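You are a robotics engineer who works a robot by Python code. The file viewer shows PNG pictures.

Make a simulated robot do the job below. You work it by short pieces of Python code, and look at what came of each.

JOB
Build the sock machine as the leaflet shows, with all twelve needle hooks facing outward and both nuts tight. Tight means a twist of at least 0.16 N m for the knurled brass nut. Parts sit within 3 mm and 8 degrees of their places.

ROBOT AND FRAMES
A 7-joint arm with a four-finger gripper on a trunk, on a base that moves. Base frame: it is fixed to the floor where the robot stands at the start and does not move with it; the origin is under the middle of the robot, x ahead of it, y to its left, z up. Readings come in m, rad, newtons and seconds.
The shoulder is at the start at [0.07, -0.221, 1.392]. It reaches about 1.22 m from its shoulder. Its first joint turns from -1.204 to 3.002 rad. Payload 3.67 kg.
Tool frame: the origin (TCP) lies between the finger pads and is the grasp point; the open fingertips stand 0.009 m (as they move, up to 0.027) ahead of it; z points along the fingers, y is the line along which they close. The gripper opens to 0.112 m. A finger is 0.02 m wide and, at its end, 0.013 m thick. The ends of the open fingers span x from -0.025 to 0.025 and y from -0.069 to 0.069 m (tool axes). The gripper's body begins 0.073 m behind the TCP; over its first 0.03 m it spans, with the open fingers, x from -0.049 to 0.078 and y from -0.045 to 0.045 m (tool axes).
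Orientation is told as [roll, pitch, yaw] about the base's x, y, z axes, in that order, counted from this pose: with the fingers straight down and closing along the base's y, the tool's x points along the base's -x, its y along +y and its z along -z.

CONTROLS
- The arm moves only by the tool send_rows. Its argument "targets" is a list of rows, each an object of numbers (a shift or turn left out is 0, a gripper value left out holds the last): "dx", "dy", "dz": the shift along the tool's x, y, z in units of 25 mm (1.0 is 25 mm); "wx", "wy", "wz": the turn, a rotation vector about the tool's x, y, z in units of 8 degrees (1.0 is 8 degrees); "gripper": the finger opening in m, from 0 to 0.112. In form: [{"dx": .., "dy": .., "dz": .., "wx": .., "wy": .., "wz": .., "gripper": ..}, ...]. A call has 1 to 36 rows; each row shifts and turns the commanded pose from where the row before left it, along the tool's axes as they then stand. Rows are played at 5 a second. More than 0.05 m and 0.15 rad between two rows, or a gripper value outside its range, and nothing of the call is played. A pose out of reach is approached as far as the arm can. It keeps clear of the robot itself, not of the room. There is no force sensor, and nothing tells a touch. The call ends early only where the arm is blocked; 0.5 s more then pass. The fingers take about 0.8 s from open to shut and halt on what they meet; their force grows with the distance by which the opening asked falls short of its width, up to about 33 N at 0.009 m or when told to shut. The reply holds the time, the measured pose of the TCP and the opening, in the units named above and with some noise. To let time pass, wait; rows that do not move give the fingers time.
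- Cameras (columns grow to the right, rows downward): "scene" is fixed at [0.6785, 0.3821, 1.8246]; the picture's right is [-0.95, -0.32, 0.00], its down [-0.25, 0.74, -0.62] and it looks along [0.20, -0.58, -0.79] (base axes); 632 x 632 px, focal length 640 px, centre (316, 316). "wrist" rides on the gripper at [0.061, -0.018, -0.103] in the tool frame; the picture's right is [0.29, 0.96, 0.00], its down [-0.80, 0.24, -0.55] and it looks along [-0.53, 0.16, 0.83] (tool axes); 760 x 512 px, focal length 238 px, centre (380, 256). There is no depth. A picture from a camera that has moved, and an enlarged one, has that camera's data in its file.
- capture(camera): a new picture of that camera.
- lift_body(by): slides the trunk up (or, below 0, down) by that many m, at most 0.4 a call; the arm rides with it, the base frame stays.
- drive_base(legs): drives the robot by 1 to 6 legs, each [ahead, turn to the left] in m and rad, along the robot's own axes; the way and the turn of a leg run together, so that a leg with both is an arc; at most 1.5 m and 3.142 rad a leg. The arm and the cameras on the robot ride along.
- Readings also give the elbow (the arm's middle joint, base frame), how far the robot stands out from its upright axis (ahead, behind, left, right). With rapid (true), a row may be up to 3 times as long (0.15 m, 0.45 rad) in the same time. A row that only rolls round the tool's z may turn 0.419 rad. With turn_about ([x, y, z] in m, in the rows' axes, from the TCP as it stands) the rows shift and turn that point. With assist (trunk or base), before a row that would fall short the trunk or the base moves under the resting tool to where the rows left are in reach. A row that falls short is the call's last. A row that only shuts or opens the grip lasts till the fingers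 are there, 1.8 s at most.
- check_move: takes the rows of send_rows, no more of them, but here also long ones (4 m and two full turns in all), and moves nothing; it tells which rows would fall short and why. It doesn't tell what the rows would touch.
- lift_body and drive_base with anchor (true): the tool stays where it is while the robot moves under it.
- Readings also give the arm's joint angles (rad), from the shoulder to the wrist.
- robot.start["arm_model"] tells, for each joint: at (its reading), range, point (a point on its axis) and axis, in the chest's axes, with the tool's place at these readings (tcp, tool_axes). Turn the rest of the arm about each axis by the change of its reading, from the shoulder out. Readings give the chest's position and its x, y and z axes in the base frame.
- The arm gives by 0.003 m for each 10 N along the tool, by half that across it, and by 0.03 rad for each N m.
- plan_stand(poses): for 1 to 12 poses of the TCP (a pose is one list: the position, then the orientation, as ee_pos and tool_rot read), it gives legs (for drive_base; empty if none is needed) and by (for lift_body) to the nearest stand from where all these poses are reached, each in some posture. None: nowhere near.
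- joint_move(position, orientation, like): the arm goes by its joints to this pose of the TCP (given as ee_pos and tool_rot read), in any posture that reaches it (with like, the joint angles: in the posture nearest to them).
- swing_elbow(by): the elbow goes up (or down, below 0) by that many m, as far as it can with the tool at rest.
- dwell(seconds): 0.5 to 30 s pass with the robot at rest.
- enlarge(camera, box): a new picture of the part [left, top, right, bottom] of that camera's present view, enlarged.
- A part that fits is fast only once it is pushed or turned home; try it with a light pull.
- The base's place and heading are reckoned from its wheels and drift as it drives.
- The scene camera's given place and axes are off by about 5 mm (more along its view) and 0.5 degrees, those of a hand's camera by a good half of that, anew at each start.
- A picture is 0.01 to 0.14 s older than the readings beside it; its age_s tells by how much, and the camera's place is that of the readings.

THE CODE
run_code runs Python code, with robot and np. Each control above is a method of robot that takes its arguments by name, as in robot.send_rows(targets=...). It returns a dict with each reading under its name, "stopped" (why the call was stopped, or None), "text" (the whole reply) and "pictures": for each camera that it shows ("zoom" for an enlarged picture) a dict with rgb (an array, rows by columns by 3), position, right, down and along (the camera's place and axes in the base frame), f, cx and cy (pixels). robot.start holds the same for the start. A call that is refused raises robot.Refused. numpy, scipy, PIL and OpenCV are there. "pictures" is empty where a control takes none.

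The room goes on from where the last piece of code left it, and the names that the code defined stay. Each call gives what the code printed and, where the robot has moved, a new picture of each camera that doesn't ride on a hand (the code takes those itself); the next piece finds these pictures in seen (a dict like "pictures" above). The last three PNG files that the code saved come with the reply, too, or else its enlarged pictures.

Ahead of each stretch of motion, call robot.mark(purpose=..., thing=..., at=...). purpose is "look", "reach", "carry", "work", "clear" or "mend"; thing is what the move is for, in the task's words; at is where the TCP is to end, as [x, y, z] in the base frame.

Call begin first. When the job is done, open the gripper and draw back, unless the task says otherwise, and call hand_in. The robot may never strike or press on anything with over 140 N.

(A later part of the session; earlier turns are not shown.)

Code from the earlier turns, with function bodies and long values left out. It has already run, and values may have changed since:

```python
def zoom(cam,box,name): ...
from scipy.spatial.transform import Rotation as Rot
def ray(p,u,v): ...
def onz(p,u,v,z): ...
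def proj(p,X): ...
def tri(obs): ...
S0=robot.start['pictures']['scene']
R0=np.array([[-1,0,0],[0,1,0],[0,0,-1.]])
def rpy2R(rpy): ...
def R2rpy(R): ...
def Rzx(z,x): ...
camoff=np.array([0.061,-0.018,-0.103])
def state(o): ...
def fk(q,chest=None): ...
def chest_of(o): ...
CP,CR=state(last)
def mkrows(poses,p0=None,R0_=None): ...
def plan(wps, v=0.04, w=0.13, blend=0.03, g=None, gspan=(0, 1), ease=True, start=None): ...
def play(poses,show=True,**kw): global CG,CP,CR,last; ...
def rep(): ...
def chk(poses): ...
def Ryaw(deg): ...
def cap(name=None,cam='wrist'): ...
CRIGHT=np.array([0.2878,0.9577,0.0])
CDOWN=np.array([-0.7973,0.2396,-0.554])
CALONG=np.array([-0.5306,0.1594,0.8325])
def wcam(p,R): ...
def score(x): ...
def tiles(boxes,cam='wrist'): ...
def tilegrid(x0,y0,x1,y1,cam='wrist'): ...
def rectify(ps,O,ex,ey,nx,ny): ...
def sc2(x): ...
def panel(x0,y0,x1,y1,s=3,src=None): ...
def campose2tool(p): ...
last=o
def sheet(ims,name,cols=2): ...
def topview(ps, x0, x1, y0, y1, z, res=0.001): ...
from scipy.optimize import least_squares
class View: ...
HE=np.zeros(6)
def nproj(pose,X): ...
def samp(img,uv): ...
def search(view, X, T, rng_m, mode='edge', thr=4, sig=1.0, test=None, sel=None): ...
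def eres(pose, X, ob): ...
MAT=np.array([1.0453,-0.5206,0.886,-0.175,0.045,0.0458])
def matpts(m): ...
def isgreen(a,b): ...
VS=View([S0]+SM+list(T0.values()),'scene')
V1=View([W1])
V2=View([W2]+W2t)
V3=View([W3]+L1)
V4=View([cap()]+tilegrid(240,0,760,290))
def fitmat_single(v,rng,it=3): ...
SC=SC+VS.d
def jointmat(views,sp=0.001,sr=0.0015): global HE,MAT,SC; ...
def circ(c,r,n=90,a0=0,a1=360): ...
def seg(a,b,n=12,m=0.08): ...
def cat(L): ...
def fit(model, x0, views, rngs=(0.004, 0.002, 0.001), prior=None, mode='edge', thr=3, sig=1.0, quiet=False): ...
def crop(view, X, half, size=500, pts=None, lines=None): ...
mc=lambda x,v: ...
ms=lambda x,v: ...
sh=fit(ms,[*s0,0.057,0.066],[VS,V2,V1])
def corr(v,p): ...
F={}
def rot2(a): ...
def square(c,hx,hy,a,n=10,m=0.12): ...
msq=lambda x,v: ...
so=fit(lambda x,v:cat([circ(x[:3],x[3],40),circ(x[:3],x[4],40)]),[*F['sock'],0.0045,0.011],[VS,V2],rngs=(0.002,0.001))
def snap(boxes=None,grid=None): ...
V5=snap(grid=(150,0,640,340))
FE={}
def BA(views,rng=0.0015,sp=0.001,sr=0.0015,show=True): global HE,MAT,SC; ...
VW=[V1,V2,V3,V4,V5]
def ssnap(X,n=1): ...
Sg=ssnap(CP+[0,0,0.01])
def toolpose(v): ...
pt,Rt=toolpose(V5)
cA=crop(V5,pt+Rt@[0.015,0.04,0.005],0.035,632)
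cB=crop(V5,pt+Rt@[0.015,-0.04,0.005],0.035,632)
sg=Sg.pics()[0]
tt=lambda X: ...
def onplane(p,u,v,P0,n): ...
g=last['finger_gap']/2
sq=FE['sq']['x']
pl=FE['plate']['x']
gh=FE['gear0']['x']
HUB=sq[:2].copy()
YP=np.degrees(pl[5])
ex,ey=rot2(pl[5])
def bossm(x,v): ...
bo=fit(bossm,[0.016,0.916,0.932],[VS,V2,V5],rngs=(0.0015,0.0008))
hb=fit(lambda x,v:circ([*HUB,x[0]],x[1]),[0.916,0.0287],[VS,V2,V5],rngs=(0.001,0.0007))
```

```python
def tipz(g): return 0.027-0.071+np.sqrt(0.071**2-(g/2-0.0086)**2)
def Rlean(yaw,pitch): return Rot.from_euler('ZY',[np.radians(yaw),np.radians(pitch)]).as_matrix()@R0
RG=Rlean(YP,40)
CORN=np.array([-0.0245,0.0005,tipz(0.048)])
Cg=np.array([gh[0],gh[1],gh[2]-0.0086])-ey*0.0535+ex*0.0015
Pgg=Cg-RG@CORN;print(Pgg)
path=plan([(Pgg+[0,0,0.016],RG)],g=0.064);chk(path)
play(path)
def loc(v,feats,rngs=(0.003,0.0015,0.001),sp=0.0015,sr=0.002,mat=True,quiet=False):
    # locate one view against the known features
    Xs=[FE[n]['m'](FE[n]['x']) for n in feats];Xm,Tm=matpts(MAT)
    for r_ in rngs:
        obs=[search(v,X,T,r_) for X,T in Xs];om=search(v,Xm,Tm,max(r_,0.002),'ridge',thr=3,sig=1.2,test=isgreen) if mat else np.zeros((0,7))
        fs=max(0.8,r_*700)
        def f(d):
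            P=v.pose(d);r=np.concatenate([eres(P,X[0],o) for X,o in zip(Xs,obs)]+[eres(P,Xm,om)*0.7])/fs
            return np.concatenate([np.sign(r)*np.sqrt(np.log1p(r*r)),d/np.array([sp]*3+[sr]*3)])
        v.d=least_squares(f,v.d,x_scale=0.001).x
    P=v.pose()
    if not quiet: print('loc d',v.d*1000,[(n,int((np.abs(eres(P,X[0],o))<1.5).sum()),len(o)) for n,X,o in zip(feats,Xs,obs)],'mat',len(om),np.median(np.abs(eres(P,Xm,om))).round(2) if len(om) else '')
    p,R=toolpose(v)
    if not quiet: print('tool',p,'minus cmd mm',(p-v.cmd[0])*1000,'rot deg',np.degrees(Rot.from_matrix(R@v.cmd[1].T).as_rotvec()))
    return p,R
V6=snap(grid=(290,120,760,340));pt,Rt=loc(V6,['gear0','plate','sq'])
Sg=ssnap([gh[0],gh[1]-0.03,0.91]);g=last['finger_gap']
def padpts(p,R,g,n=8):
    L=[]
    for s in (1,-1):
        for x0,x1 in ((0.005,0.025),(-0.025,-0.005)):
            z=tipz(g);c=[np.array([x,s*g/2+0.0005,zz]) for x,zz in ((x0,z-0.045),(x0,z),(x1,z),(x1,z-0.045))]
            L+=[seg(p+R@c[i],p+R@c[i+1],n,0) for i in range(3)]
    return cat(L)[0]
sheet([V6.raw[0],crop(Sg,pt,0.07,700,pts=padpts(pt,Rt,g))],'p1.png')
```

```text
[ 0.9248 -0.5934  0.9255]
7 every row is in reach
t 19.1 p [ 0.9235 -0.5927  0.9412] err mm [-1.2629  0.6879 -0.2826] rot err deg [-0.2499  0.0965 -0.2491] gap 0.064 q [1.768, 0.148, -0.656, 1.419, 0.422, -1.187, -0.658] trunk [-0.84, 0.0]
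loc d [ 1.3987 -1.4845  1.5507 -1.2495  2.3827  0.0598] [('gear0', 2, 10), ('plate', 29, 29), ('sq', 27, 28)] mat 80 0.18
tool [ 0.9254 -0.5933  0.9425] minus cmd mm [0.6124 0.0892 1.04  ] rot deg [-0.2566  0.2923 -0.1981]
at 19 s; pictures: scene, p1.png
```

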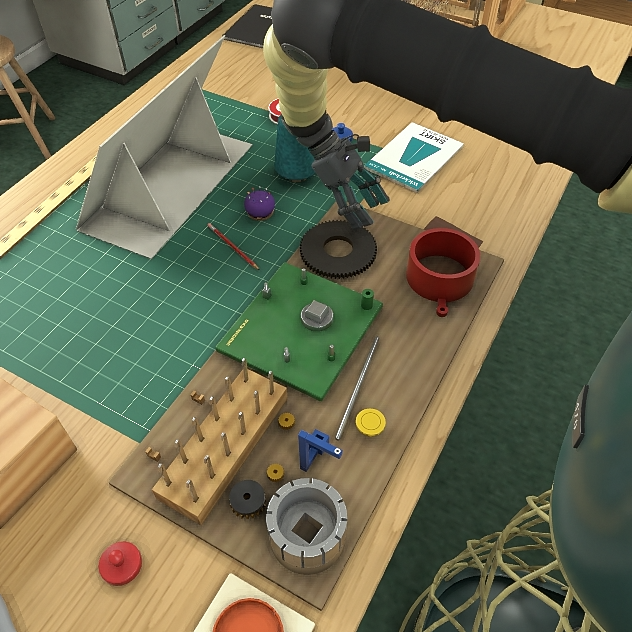

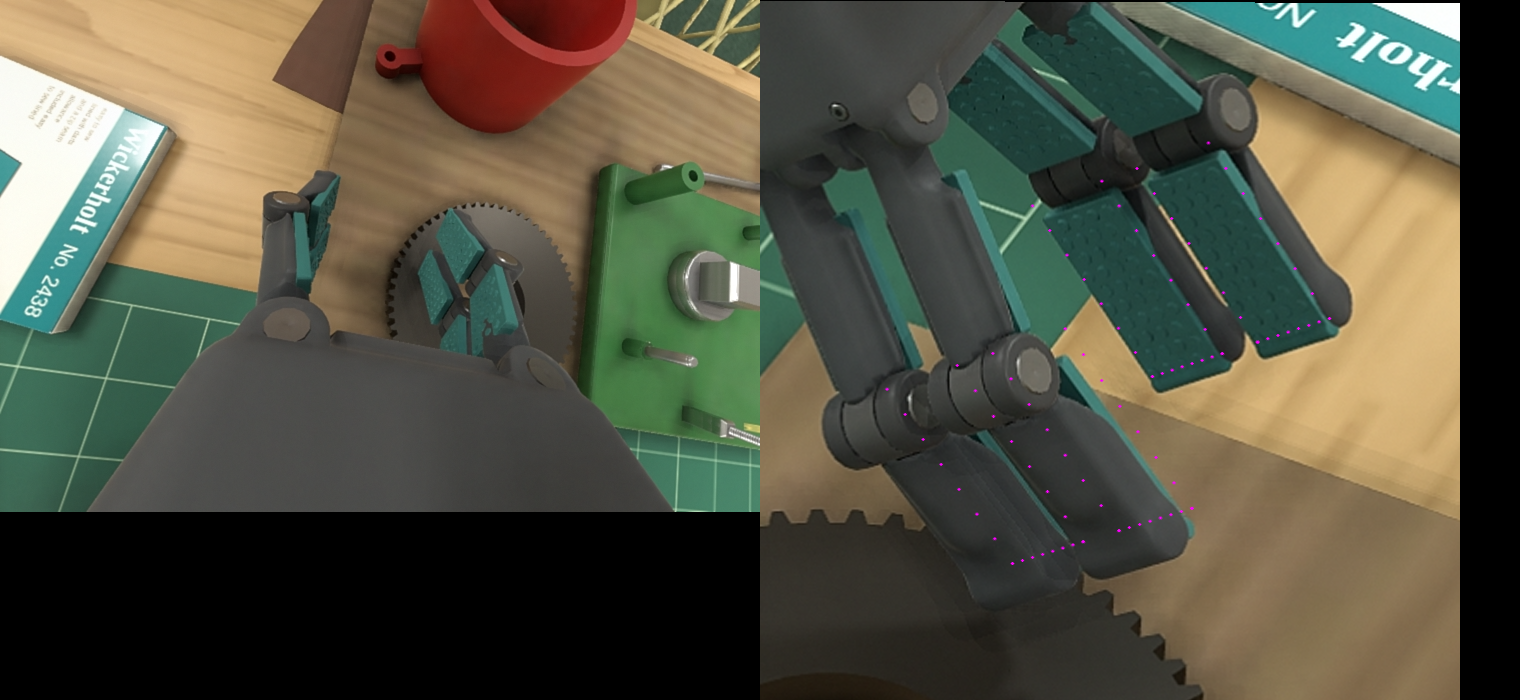

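```python
Sa=View([seen['scene']]+tilegrid(280,200,400,330,'scene'),'scene')
g1=onz(Sa.pics()[0],338,246.5,gh[2])
g1=fit(lambda x,v:circ([x[0],x[1],x[2]],gh[3]),g1,[Sa],prior=[.02,.02,.0003])
print('moved mm',(g1-gh[:3])*1000)
fit(lambda x,v:square([x[0],x[1],sq[2]],sq[3],sq[3],x[2]),[sq[0],sq[1],sq[4]],[Sa],rngs=(0.002,0.001),prior=[.02,.02,.1])
d=np.abs(seen['scene']['rgb'].astype(int)-S0['rgb']).max(-1).astype(np.uint8)
P=cat([circ(g1,gh[3]),circ(g1,0.078)])[0]
sheet([crop(Sa,g1,0.1,632,pts=P),crop(V6,g1,0.1,632,pts=P),np.dstack([np.clip(d.astype(int)*3,0,255).astype(np.uint8)]*3)],'p1.png',3)
print(last['text'])
```

```text
[ 0.9537 -0.5014  0.8991] | inl/n/med [(66, 72, 0.25)]
moved mm [18.4271 38.9963  0.1167]
[ 0.9319 -0.3073 -0.1776] | inl/n/med [(40, 40, 0.08)]
time_s: 19.1
ee_pos: [0.9235, -0.5927, 0.9412]
tool_rot: [-0.006, 0.699, -0.186]
finger_gap: 0.064
joint angles: [1.768, 0.148, -0.656, 1.419, 0.422, -1.187, -0.658]
elbow: [0.9255, -0.3166, 1.4635]
joints allow a turn about the tool's z of: [4.014, -3.142]
trunk travel left (down, up): [-0.84, 0.0]
robot x, y, heading: [0.3486, 0.003, 0.001]
stands out: [0.781, 0.28, 0.3, 0.688]
chest position: [0.3513, 0.0027, 1.3901]
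chest axes: [[1.0, -0.0008, -0.0001], [0.0008, 1.0, 0.0005], [0.0001, -0.0005, 1.0]]
at 19 s; pictures: p1.png
```

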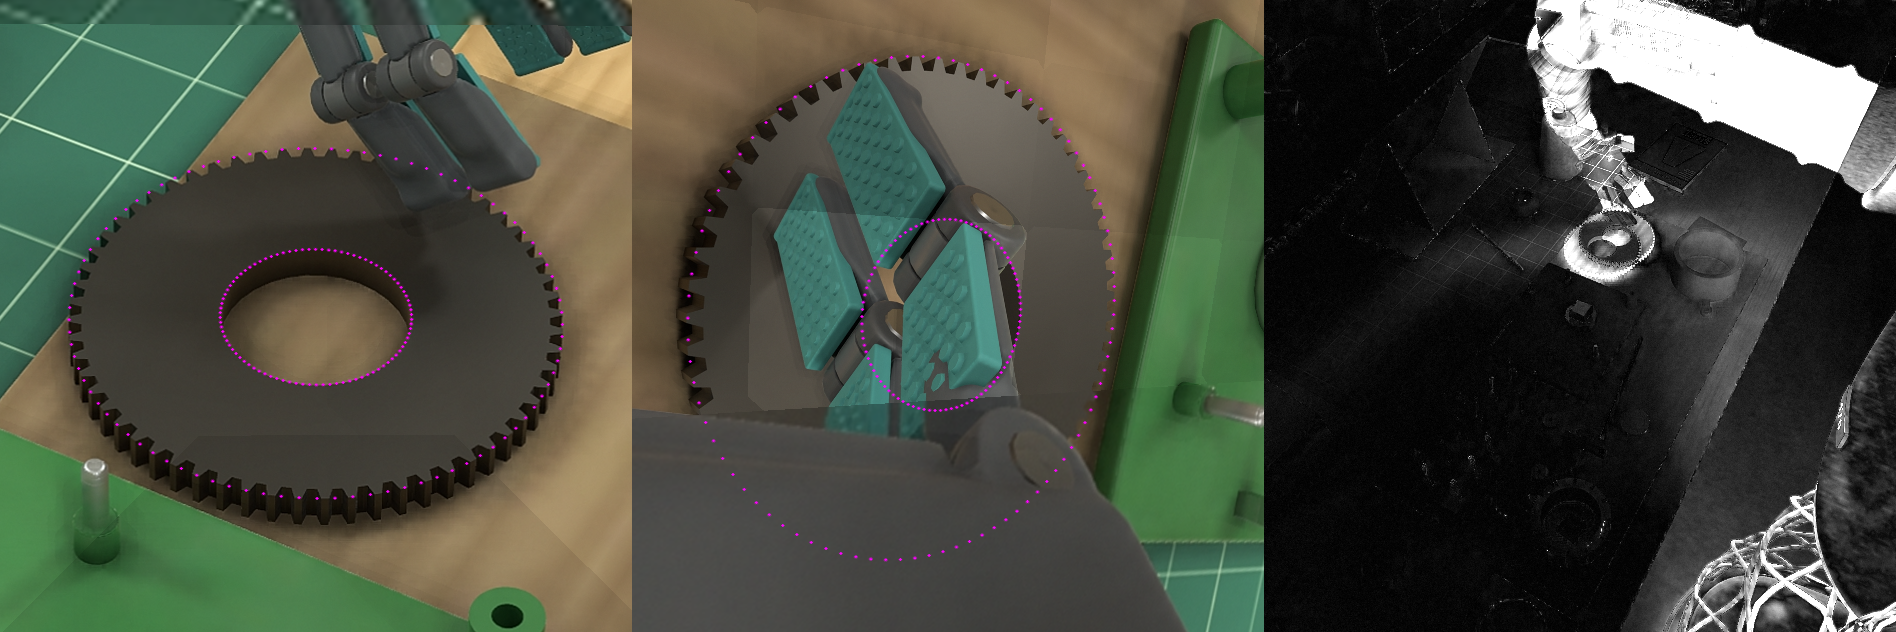

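```python
V6.add(tilegrid(250,150,376,310))
FE['shell0']['views'].append(V6);V6.add(tilegrid(400,0,650,90))
FE['plate']['views'].append(V6);FE['sq']['views'].append(V6);FE['sock']['views'].append(V6)
VW=[V1,V2,V3,V4,V5,V6];BA(VW,0.0012)
pt,Rt=toolpose(V6);g=0.064
pp=padpts(pt,Rt,g,5)
c1=crop(Sg,pt+Rt@[0,-0.032,0.012],0.035,700,pts=pp);c2=crop(V6,pt+Rt@[0,-0.032,0.012],0.035,700,pts=pp);c3=crop(Sg,pt+Rt@[0,0.032,0.012],0.035,700,pts=pp);c4=crop(V6,pt+Rt@[0,0.032,0.012],0.035,700,pts=pp)
sheet([c1,c2,c3,c4],'p1.png')
```

```text
MAT [ 1.0493 -0.524   0.8785 -0.1729  0.0459  0.0469] [0.5185 0.5243 1.5093] 
HE [-1.8664 -0.9493 -3.4895  3.0342 -2.4943 -1.0606] [0.6819 0.816  1.4555 0.7365 0.9824 1.6515] 
SC [ 10.3896  -1.9658  -1.7216  -7.3514 -10.1407   3.9154]
335 0.43 [0. 0. 0. 0. 0. 0.]
273 0.09 [ 0.4097  0.4447  0.5408  0.7282  0.871  -0.2965]
540 0.26 [ 0.1339  0.6608 -0.4489 -0.3776  0.6241  0.7124]
323 0.14 [ 0.3553  0.2863 -0.3712  0.8074 -0.0202  0.8594]
314 0.45 [-0.3428 -0.4772  0.6152  0.5973  0.6866 -0.4027]
413 0.26 [-0.8708  0.3153 -1.2282 -0.2032 -0.4658 -0.1851]
79 0.29 [ 0.3406 -1.2573  0.9433 -0.6964  0.399  -0.3112]
gear0 [ 0.935  -0.5403  0.8991  0.0303] [(53, 0.16), (57, 0.14), (41, 0.3), (45, 0.12)]
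shell0 [ 0.7425 -0.497   0.9551  0.0565  0.0657] [(120, 0.09), (118, 0.15), (119, 0.13), (46, 0.28)]
sock [ 0.8542 -0.3656  0.9401  0.0045  0.0109] [(60, 0.17), (53, 0.33), (60, 0.13)]
sq [ 0.9317 -0.307   0.9345  0.0138 -0.1776] [(40, 0.22), (40, 0.24), (34, 0.37), (28, 0.27)]
plate [ 0.956  -0.2857  0.9034  0.107   0.1185 -0.1783] [(74, 0.16), (71, 0.37), (35, 0.82), (28, 0.45)]
at 19 s; pictures: p1.png
```

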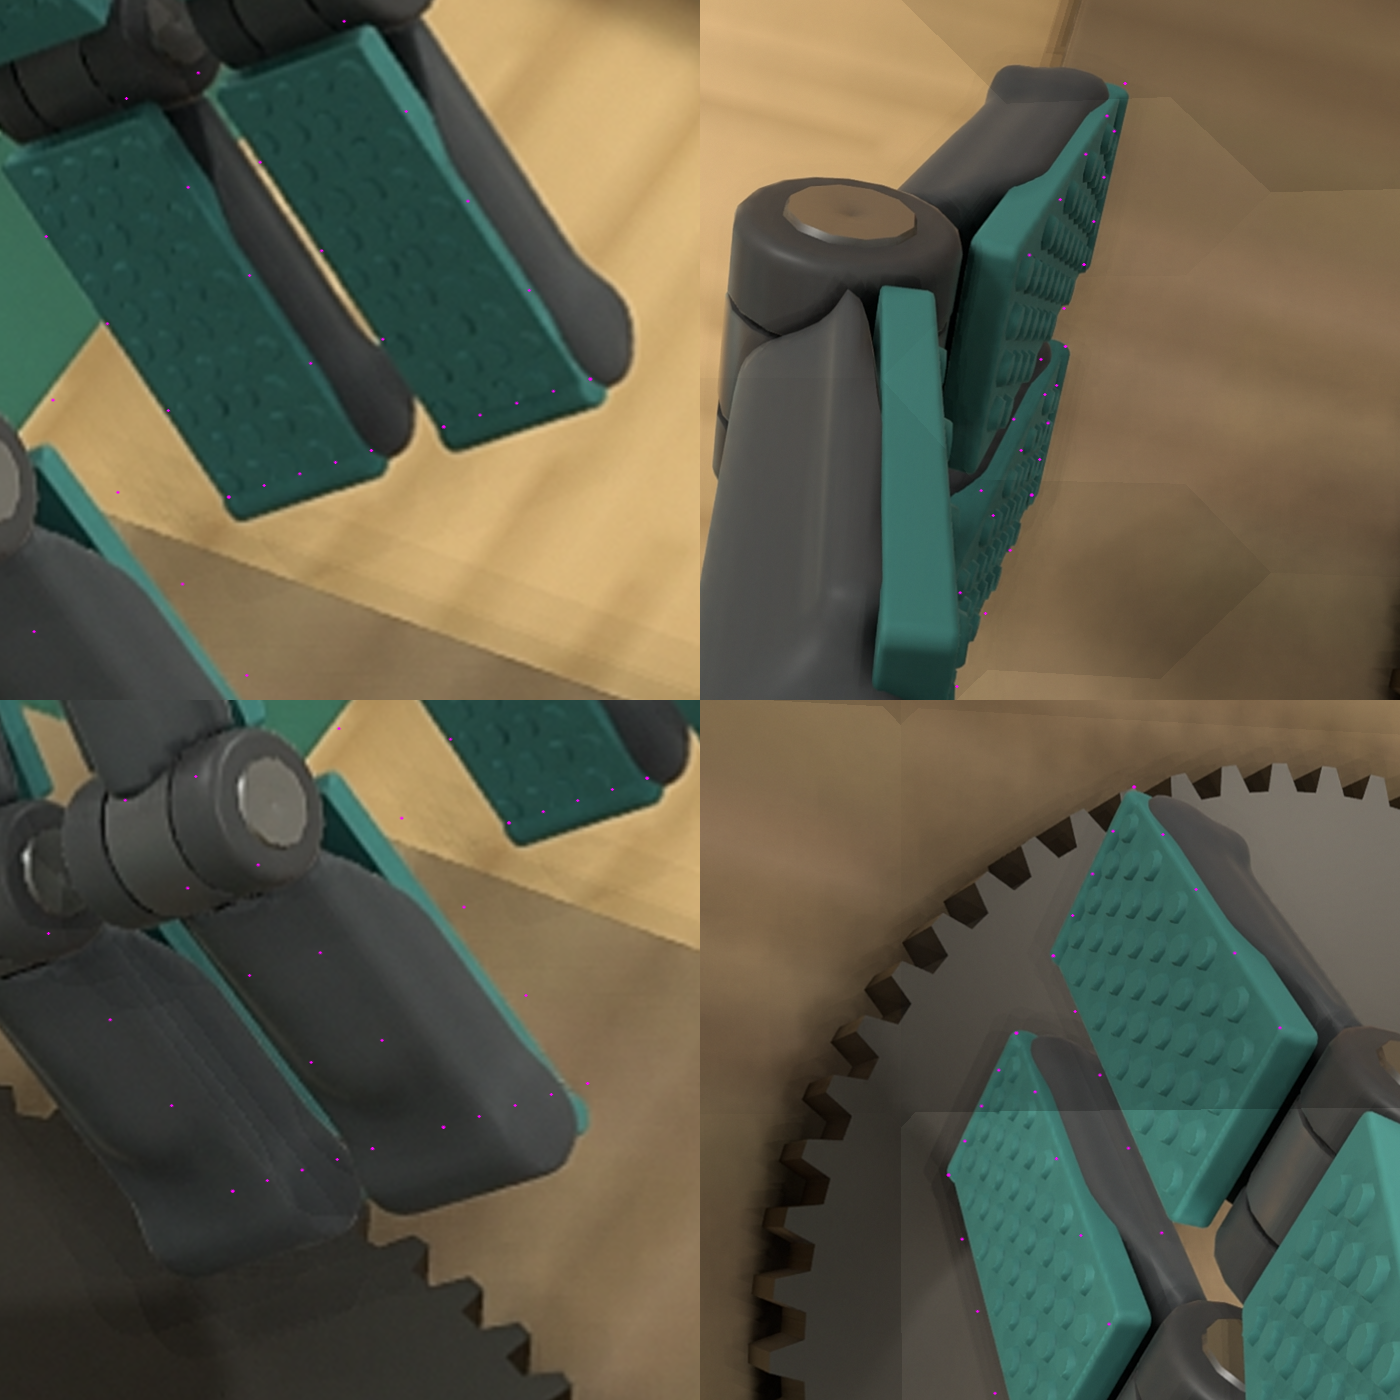

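```python
for a,b in [((603,400),(425,88)),((452,452),(385,266)),((385,470),(368,346)),((238,520),(333,497)),((368,32),(306,250))]:
    X,e=tri([(c1,*a),(c2,*b)]);print(tt(X),e,X)
X,e=tri([(c3,586,432),(c4,434,90)]);print(tt(X),e,X)
X,e=tri([(c3,272,100),(crop(V6,pt+Rt@[0,0.032,0.012],0.035,700),700,345)]);
print(tipz(0.064),pt,state(last)[0],campose2tool(V6.raw[0])[0])
```

```text
[ 23.9999 -31.872   25.8447] [0.0004, 0.0004] [ 0.8844 -0.618   0.9377]
[  3.6293 -31.697   26.0349] [0.0001, 0.0001] [ 0.8996 -0.6207  0.9245]
[ -5.7852 -31.7024  25.6002] [0.0005, 0.0005] [ 0.9069 -0.6221  0.9187]
[-26.6215 -31.7547  25.8032] [0.0005, 0.0005] [ 0.9225 -0.6251  0.9052]
[ 24.0109 -33.8683 -19.0604] [0.0005, 0.0005] [ 0.9125 -0.6251  0.9721]
[23.2431 34.5135 27.1679] [0.0003, 0.0003] [ 0.8961 -0.5527  0.936 ]
0.02303312613924552 [ 0.9246 -0.593   0.9419] [ 0.9235 -0.5927  0.9412] [ 0.9243 -0.5917  0.941 ]
at 19 s; pictures: none, as the robot has not moved
```

```python
def tipz(g): return 0.0274-0.047+np.sqrt(0.047**2-(g/2-0.019)**2)
FOFF=np.array([-0.0012,0.0005,0])
def padpts(p,R,g,n=6):
    L=[]
    for s in (1,-1):
        for x0,x1 in ((0.005,0.025),(-0.025,-0.005)):
            z=tipz(g);c=[np.array([x,s*g/2,zz])+FOFF for x,zz in ((x0,z-0.045),(x0,z),(x1,z),(x1,z-0.045))]
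            L+=[seg(p+R@c[i],p+R@c[i+1],n,0) for i in range(3)]
    return cat(L)[0]
sq=FE['sq']['x'];pl=FE['plate']['x'];gh=FE['gear0']['x'];HUB=sq[:2].copy()
g1=fit(lambda x,v:circ([x[0],x[1],gh[2]],gh[3]),g1[:2],[Sa],rngs=(0.002,0.001));g1=np.array([*g1,gh[2]])
CORN=np.array([-0.025,0,tipz(0.048)])+FOFF
Cg=g1+[0,0,-0.0092]-ey*0.0535+ex*0.0015
Pgg=Cg-RG@CORN;print(Pgg,CP)
robot.mark(purpose='reach',thing='gear ring',at=list(Pgg))
path=plan([(CP*0.5+0.5*(Pgg+[0,0,0.018])+[0,0,0.005],RG),(Pgg+[0,0,0.019],RG),(Pgg+[0,0,0.002],RG)],v=0.012,blend=0.008)
play(path)
V7=snap(grid=(330,130,760,340));pt,Rt=loc(V7,['plate','sq','sock'])
Sg=ssnap(g1+[0,-0.03,0.01])
P=np.concatenate([padpts(pt,Rt,last['finger_gap']),circ(g1,gh[3],40)[0]])
print('corner',pt+Rt@(np.array([-0.025,0,tipz(last['finger_gap'])])+FOFF),'want',Cg)
sheet([V7.raw[0],crop(Sg,g1+[0,-0.04,0.01],0.06,700,pts=P)],'p1.png')
```

```text
[ 0.9536 -0.5014] | inl/n/med [(66, 72, 0.26)]
[ 0.9429 -0.5543  0.9275] [ 0.9248 -0.5934  0.9415]
t 20.9 p [ 0.9412 -0.5534  0.9304] err mm [-1.7043  0.9216  0.8789] rot err deg [-0.2499  0.0965 -0.2491] gap 0.064 q [1.756, 0.099, -0.628, 1.415, 0.449, -1.192, -0.616] trunk [-0.84, 0.0]
loc d [ 0.6941 -0.3361  1.6433 -2.6195  2.6805  0.0962] [('plate', 28, 30), ('sq', 20, 33), ('sock', 59, 60)] mat 80 0.83
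tool [ 0.943  -0.5528  0.9305] minus cmd mm [0.092  1.532  1.0149] rot deg [-0.4172  0.2281 -0.1909]
corner [ 0.9465 -0.5532  0.8941] want [ 0.9456 -0.5543  0.8899]
at 21 s; pictures: scene, p1.png
```

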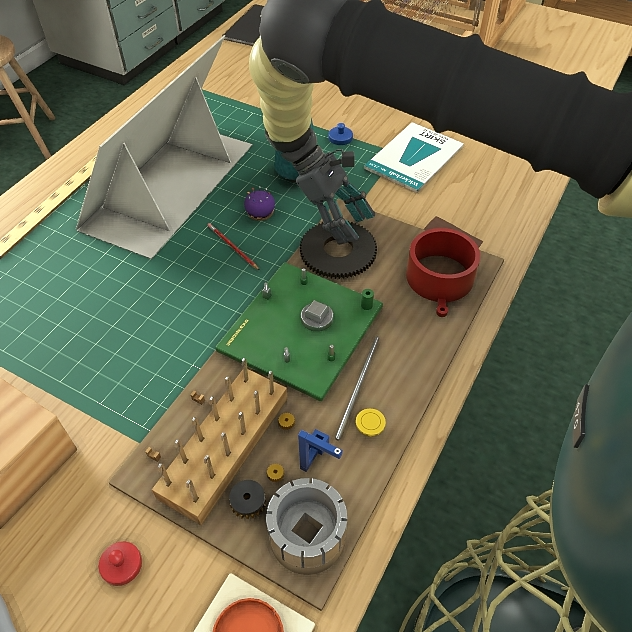

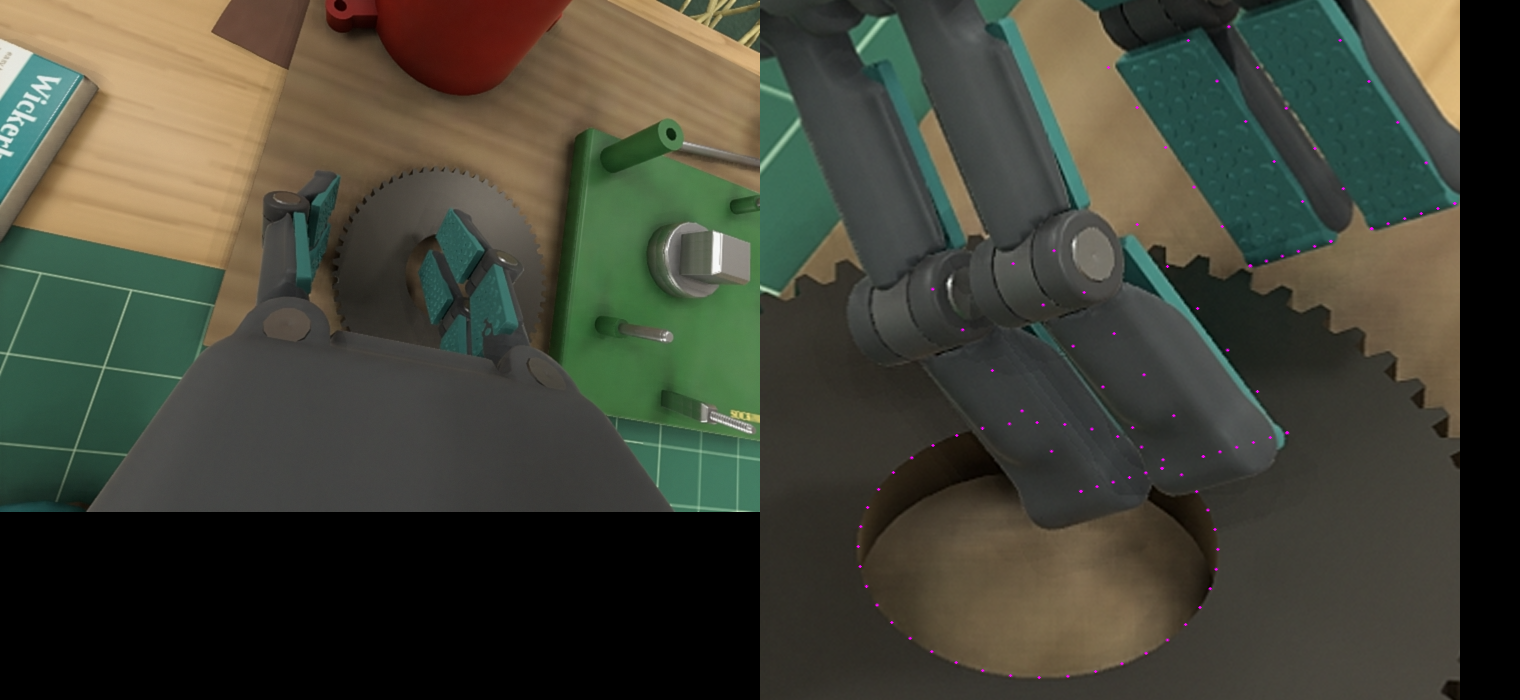

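```python
def hold(n,g=None): return [(CP.copy(),CR.copy(),g)]*n
P1=CP+np.array([0,-0.001,-0.003])
play([(P1,CR,0.056),(P1,CR,0.048),(P1,CR,0.036),(P1,CR,0.030),(P1,CR,None)])
robot.mark(purpose='carry',thing='gear ring',at=[HUB[0]-0.011,HUB[1]-0.053,0.955])
play(plan([(CP+[0,0,0.015],CR)],v=0.008))
V8=snap(grid=(300,130,760,340));pt,Rt=loc(V8,['plate','sq','sock'])
Sg=ssnap(g1+[0,-0.0,0.02])
sheet([V8.raw[0],Sg.raw[0]],'p1.png')
```

```text
t 22.3 p [ 0.9423 -0.5537  0.9276] err mm [-0.6043  1.6216  1.0789] rot err deg [-0.024   0.1132 -0.2041] gap 0.0472 q [1.749, 0.106, -0.625, 1.407, 0.449, -1.196, -0.616] trunk [-0.84, 0.0]
t 23.4 p [ 0.942  -0.5562  0.9417] err mm [-0.9043 -0.8784  0.1789] rot err deg [-0.4223  0.1289 -0.2736] gap 0.0472 q [1.773, 0.098, -0.634, 1.429, 0.438, -1.196, -0.616] trunk [-0.84, 0.0]
loc d [ 1.1432  0.0554  0.378  -0.8656  2.2328 -0.5217] [('plate', 27, 28), ('sq', 19, 40), ('sock', 58, 60)] mat 102 0.31
tool [ 0.9428 -0.5551  0.9415] minus cmd mm [-0.0747  0.2393 -0.0306] rot deg [-0.4653  0.3398 -0.2239]
at 23 s; pictures: scene, p1.png
```

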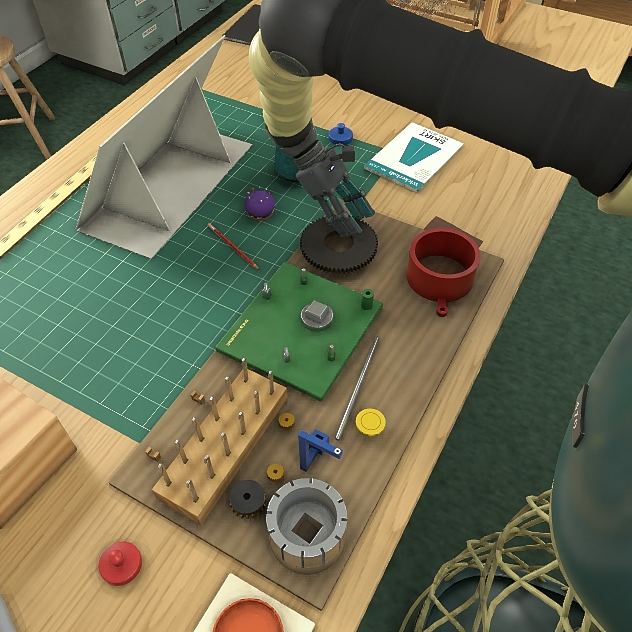

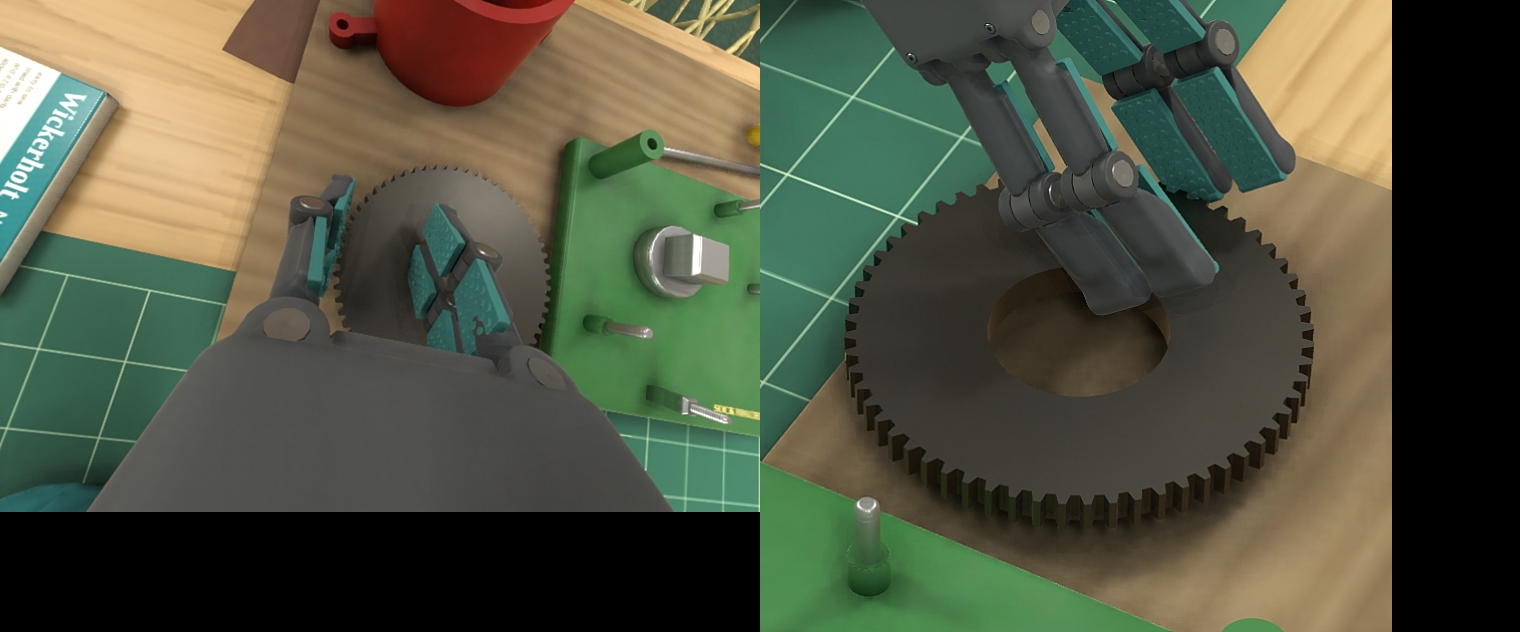

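```python
def rigid(x,M):
    R=Rot.from_rotvec([x[3],x[4],0]).as_matrix()@Rot.from_rotvec([0,0,x[5]]).as_matrix()
    return M[0]@R.T+x[:3],M[1]@R.T
def rigR(x): return Rot.from_rotvec([x[3],x[4],0]).as_matrix()@Rot.from_rotvec([0,0,x[5]]).as_matrix()
def gearM(N=60,rt=0.078,rr=0.0738,wt=0.22,wr=0.56):
    L=[];p=2*np.pi/N;P=lambda r,a:np.array([r*np.cos(a),r*np.sin(a),0])
    for k in range(N):
        a=k*p
        L+=[seg(P(rt,a-wt*p/2),P(rt,a+wt*p/2),1,0.5),seg(P(rt,a+wt*p/2),P(rr,a+wr*p/2),1,0.5),seg(P(rr,a+wr*p/2),P(rr,a+p-wr*p/2),1,0.5),seg(P(rr,a-wr*p/2),P(rt,a-wt*p/2),1,0.5)]
    return cat(L+[circ([0,0,0],gh[3],90)])
def escore(v,X,T,r=0.0003): return search(v,X,T,r)[:,6].sum()
# tooth shape from the first views
best=max(((escore(V5,*rigid([*gh[:3],0,0,ph],gearM(N)),0.0004),N,ph) for N in (58,60,62,64) for ph in np.linspace(0,2*np.pi/N,10,endpoint=False)));print(best)
NG=best[1]
gs=fit(lambda x,v:rigid([*gh[:3],0,0,x[0]],gearM(NG,*x[1:])),[best[2],0.078,0.0738,0.22,0.56],[V5,V2],rngs=(0.001,0.0006),prior=[.1,.01,.01,.3,.3])
GM=gearM(NG,*gs[1:])
x=fit(lambda x,v:circ(x,gh[3]),g1+[0,0,0.014],[Sg],prior=[.01,.01,.0005],rngs=(0.003,0.001))
ph=max((escore(V8,*rigid([*x,0,0,ph],GM),0.001),ph) for ph in np.linspace(0,2*np.pi/NG,12,endpoint=False))[1]
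gp=fit(lambda x,v:rigid(x,GM),[*x,0,0,ph],[V8,Sg],rngs=(0.002,0.0012,0.0007,0.0005),prior=[.02]*3+[.1]*3)
print('tilt deg',np.degrees(gp[3:5]),'in tool',tt(gp[:3]))
P=rigid(gp,GM)[0]
sheet([crop(v,gp[:3],0.085,800,pts=P) for v in (V8,Sg)],'p1.png')
```

```text
(np.float64(2256.5846241916865), 60, np.float64(0.03141592653589793))
[0.0305 0.0782 0.0742 0.2767 0.6127] | inl/n/med [(240, 258, 0.27), (281, 281, 0.22)]
[ 0.9529 -0.5021  0.9135] | inl/n/med [(45, 50, 0.32)]
[ 0.9529 -0.5026  0.9132 -0.0078  0.0031  0.0331] | inl/n/med [(162, 182, 0.4), (256, 262, 0.35)]
tilt deg [-0.4492  0.179 ] in tool [-18.316   53.6664  20.9109]
at 23 s; pictures: p1.png
```

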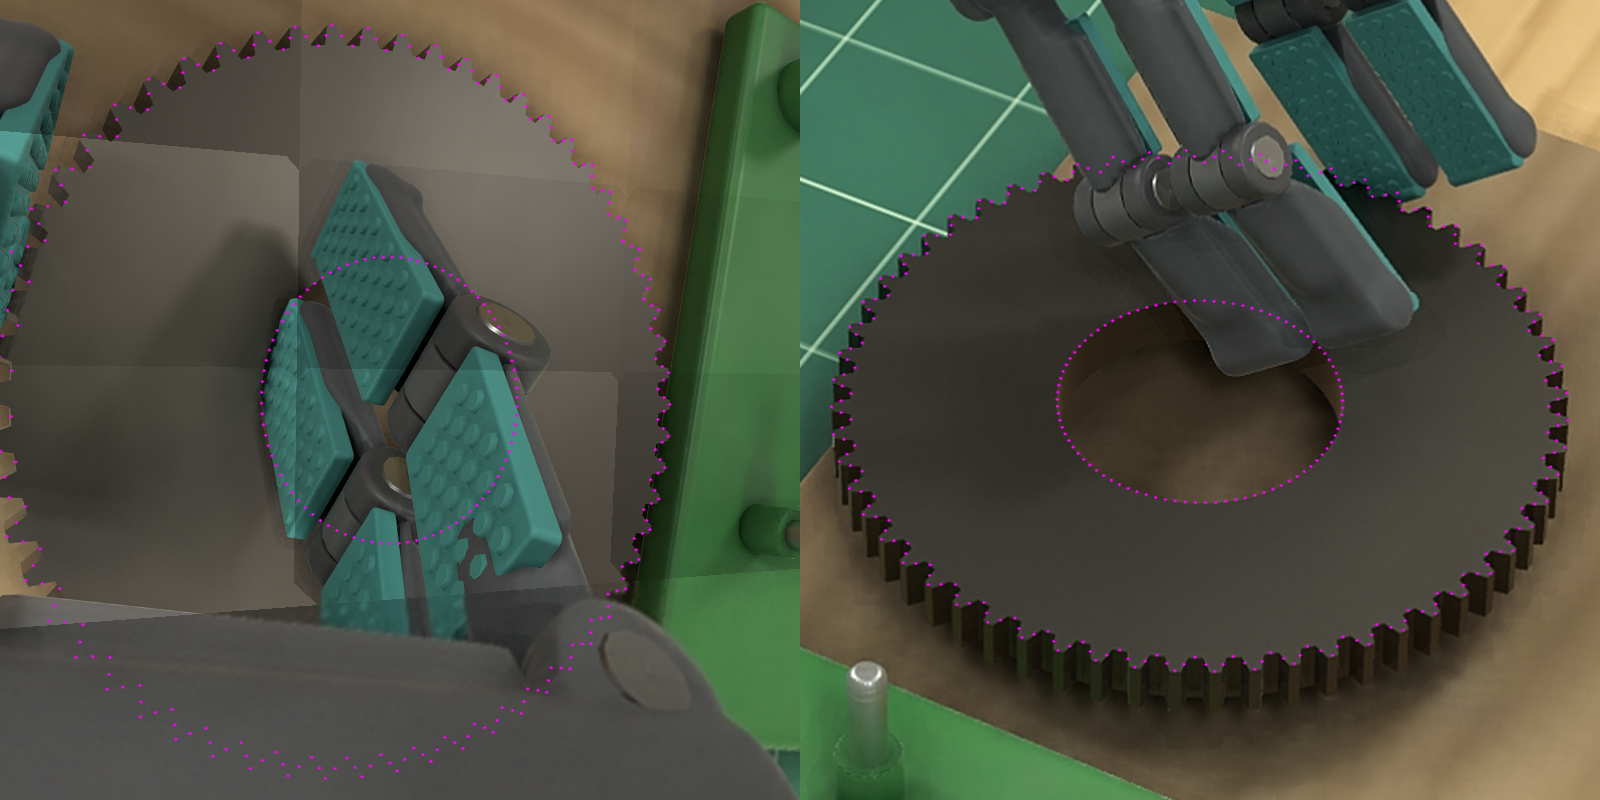

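```python
def carry_target(obj_now,obj_goal,dR=np.eye(3)):
    # commanded pose that takes a held point from obj_now to obj_goal, turning by dR about it
    return np.array(obj_goal)+dR@(CP-np.array(obj_now)),dR@CR
dR=Rot.from_rotvec([-gp[3],-gp[4],0]).as_matrix()
Pn,Rn=carry_target(gp[:3],[*HUB,0.947],dR)
path=plan([(CP+[0,0,0.062],CR),(Pn+[0,0,0.030],Rn)],v=0.025,blend=0.025)
path+=plan([(Pn,Rn)],v=0.012,start=path[-1][:2])
play(path)
FE['pins']=dict(x=np.array([*F['pinA'],*F['pinB']]),m=lambda x:cat([circ(x[:3],0.0023,12),circ(x[3:6],0.0023,12)]),views=[])
V9=snap(grid=(240,20,760,340));pt,Rt=loc(V9,['plate','sock'])
Sg=ssnap([*HUB,0.935])
gt=Rt@np.array([-18.316,53.666,20.911])/1000+pt
gp2=fit(lambda x,v:rigid(x,GM),[*gt,0,0,gp[5]],[V9,Sg],rngs=(0.002,0.0012,0.0007,0.0005),prior=[.02]*3+[.1]*3)
print('tilt deg',np.degrees(gp2[3:5]),'in tool',tt(gp2[:3]),'off mm',(gp2[:2]-HUB)*1000)
P=rigid(gp2,GM)[0]
sheet([V9.raw[0],crop(Sg,gp2[:3],0.085,800,pts=P)],'p1.png')
```

```text
t 27.5 p [ 0.9208 -0.3598  0.9742] err mm [-0.7415  0.0861 -0.6641] rot err deg [ 0.1074  0.3062 -0.1096] gap 0.0472 q [1.916, -0.171, -0.51, 1.724, 0.559, -1.122, -0.534] trunk [-0.84, 0.0]
loc d [-0.7397 -0.9176  0.7859 -1.2569  0.955  -1.6269] [('plate', 12, 19), ('sock', 56, 57)] mat 31 0.19
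tool [ 0.9217 -0.3593  0.9744] minus cmd mm [ 0.1621  0.5875 -0.5085] rot deg [-0.0052  0.2456 -0.1732]
[ 0.932  -0.3065  0.9472  0.0063 -0.001   0.0342] | inl/n/med [(175, 193, 0.18), (265, 268, 0.19)]
tilt deg [ 0.3596 -0.0596] in tool [-18.2346  53.5553  20.6838] off mm [0.3011 0.452 ]
at 28 s; pictures: scene, p1.png
```

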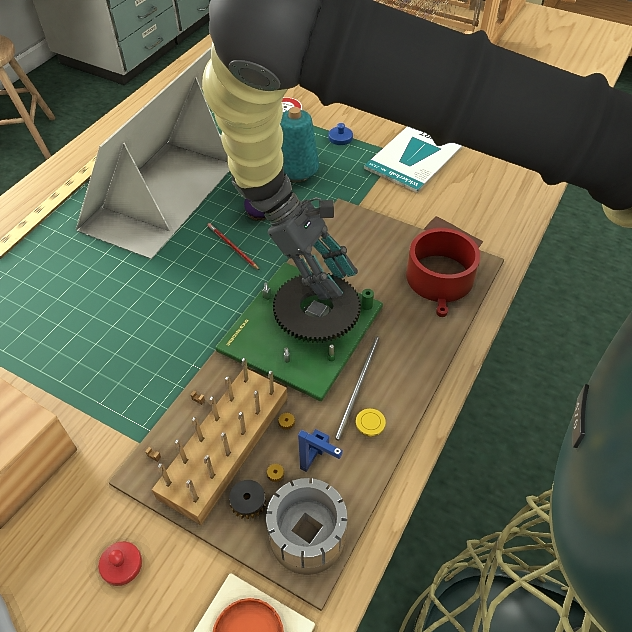

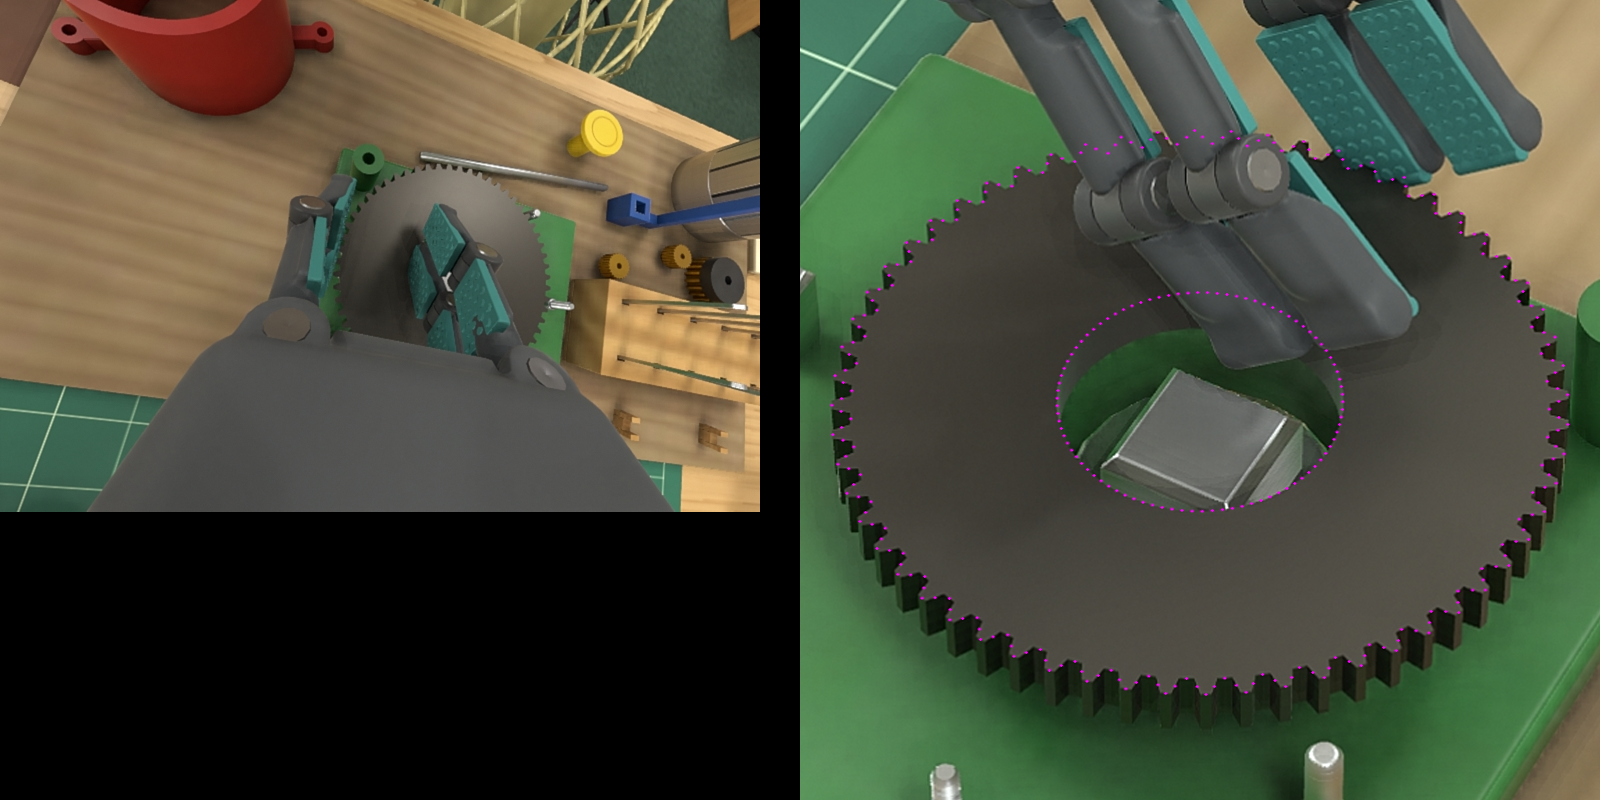

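```python
Pn=CP+np.array([-0.0003,-0.0008,0.9255-gp2[2]])
play(plan([(Pn,CR)],v=0.005))
V10=snap(grid=(300,100,620,340));pt,Rt=loc(V10,['plate','sock'])
Sg=ssnap([*HUB,0.925])
gt=Rt@np.array([-18.25,53.6,20.8])/1000+pt
gp3=fit(lambda x,v:rigid(x,GM),[*gt,0,0,gp[5]],[V10,Sg],rngs=(0.002,0.0012,0.0007,0.0005),prior=[.02]*3+[.1]*3)
print('tilt deg',np.degrees(gp3[3:5]),'in tool',tt(gp3[:3]),'off mm',(gp3[:2]-HUB)*1000)
sheet([V10.raw[0],crop(Sg,gp3[:3],0.085,800)],'p1.png')
```

```text
t 29.1 p [ 0.9205 -0.3595  0.9541] err mm [-0.7415  1.1861  0.9221] rot err deg [ 0.0881  0.1932 -0.2242] gap 0.0472 q [1.887, -0.157, -0.501, 1.702, 0.56, -1.107, -0.529] trunk [-0.84, 0.0]
loc d [ 0.1875 -0.9466  0.1577 -1.7682 -0.5671 -1.9858] [('plate', 15, 21), ('sock', 59, 60)] mat 25 0.3
tool [ 0.9221 -0.3609  0.9548] minus cmd mm [ 0.8303 -0.2315  1.6653] rot deg [ 0.0408  0.2402 -0.2352]
[ 0.9324 -0.3081  0.9277  0.0072 -0.0011  0.0332] | inl/n/med [(172, 197, 0.13), (261, 263, 0.2)]
tilt deg [ 0.4111 -0.0637] in tool [-18.2451  53.585   20.7403] off mm [ 0.7066 -1.1217]
at 29 s; pictures: scene, p1.png
```

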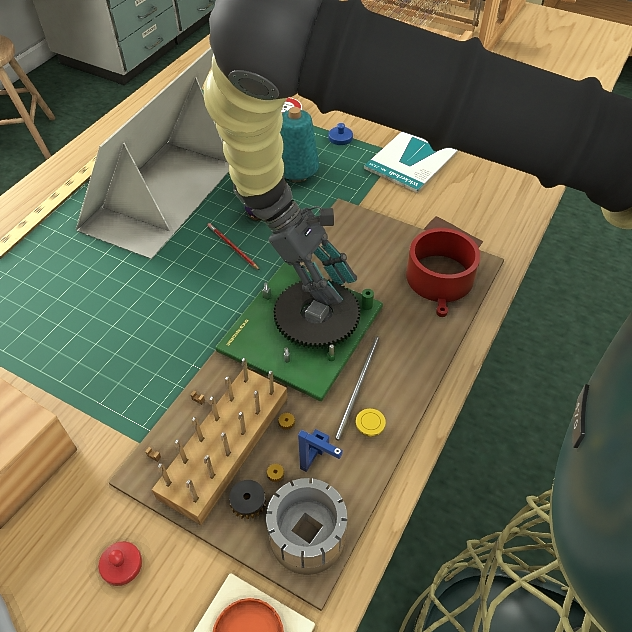

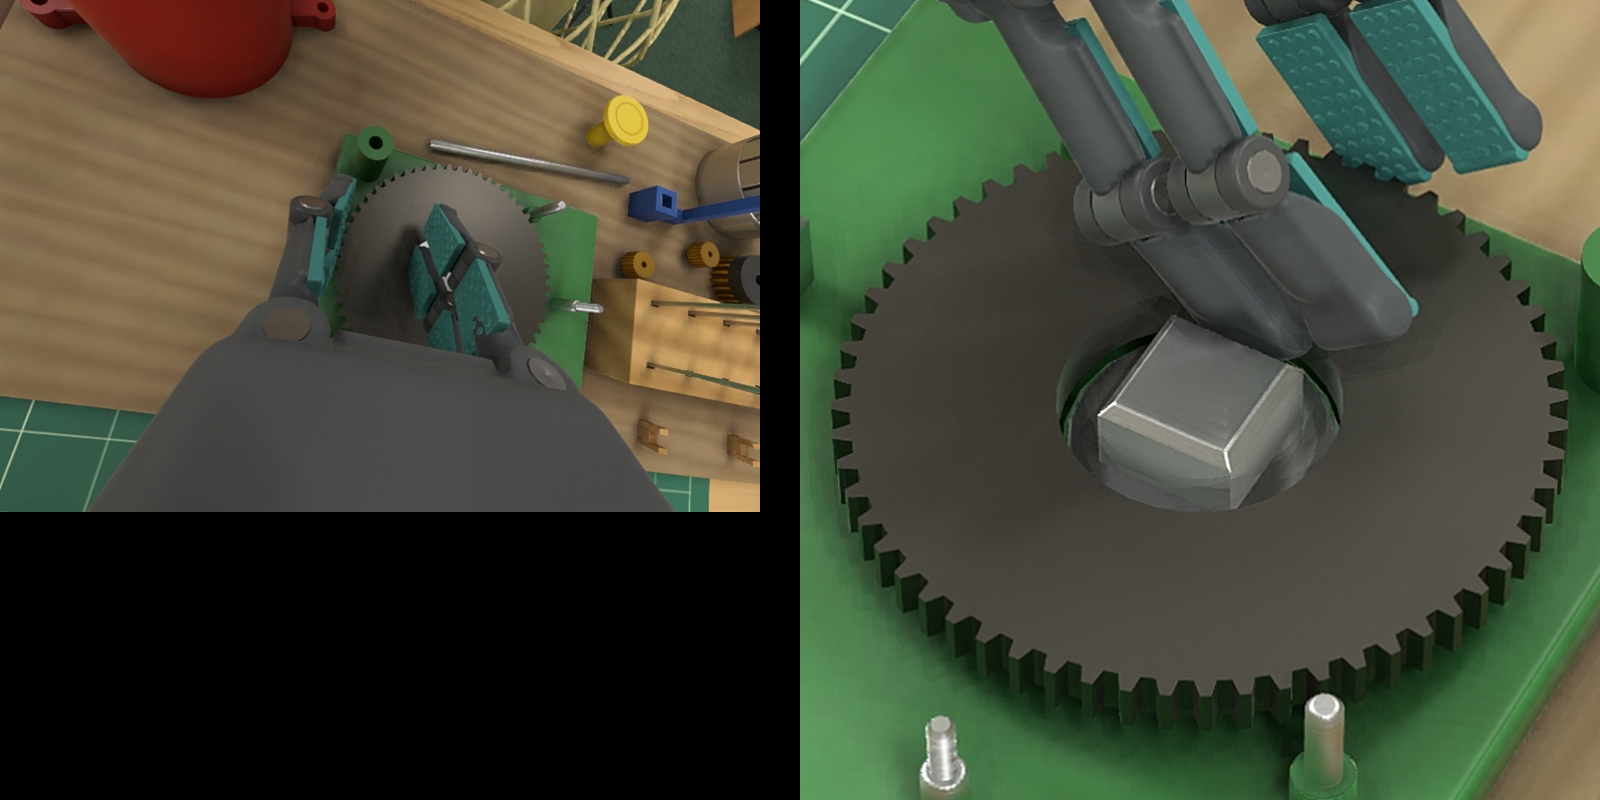

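```python
P1=CP+np.array([-0.0006,0.0004,-0.0025])
play([(P1,CR,None),(P1,CR,None)])
Sg=ssnap([*HUB,0.925])
gp4=fit(lambda x,v:rigid(x,GM),gp3+[-0.0004,0.0004,-0.002,0,0,0],[Sg],rngs=(0.0012,0.0007,0.0005),prior=[.02]*3+[.1]*3)
print((gp4[:2]-HUB)*1000,np.degrees(gp4[3:5]))
robot.mark(purpose='clear',thing='gear ring',at=list(CP-ey*0.002))
P2=CP-ey*0.002
play([(CP,CR,0.046),(P2,CR,0.052),(P2,CR,None),(P2,CR,None)])
Sg=ssnap([*HUB,0.925])
gp5=fit(lambda x,v:rigid(x,GM),[*HUB,0.9155,0,0,gp4[5]],[Sg],rngs=(0.002,0.0012,0.0007,0.0005),prior=[.02]*3+[.1]*3)
sheet([crop(Sg,gp5[:3],0.085,800,pts=rigid(gp5,GM)[0])],'p1.png',1)
```

```text
t 29.6 p [ 0.9204 -0.3597  0.9539] err mm [-0.2415  0.5861  3.2221] rot err deg [ 0.2559 -0.1263 -0.1784] gap 0.0472 q [1.887, -0.154, -0.499, 1.702, 0.562, -1.103, -0.532] trunk [-0.84, 0.0]
[ 0.9319 -0.3067  0.9296  0.0132 -0.0057  0.0337] | inl/n/med [(267, 269, 0.11)]
[0.2133 0.2688] [ 0.7562 -0.3269]
t 30.7 p [ 0.9197 -0.3617  0.9539] err mm [-0.5877  0.5546  3.2221] rot err deg [ 0.4198 -0.2126 -0.3251] gap 0.0526 q [1.888, -0.15, -0.497, 1.703, 0.562, -1.1, -0.534] trunk [-0.84, 0.0]
[ 0.9316 -0.3056  0.9188  0.0004 -0.0003  0.0368] | inl/n/med [(263, 267, 0.07)]
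at 31 s; pictures: scene, p1.png
```

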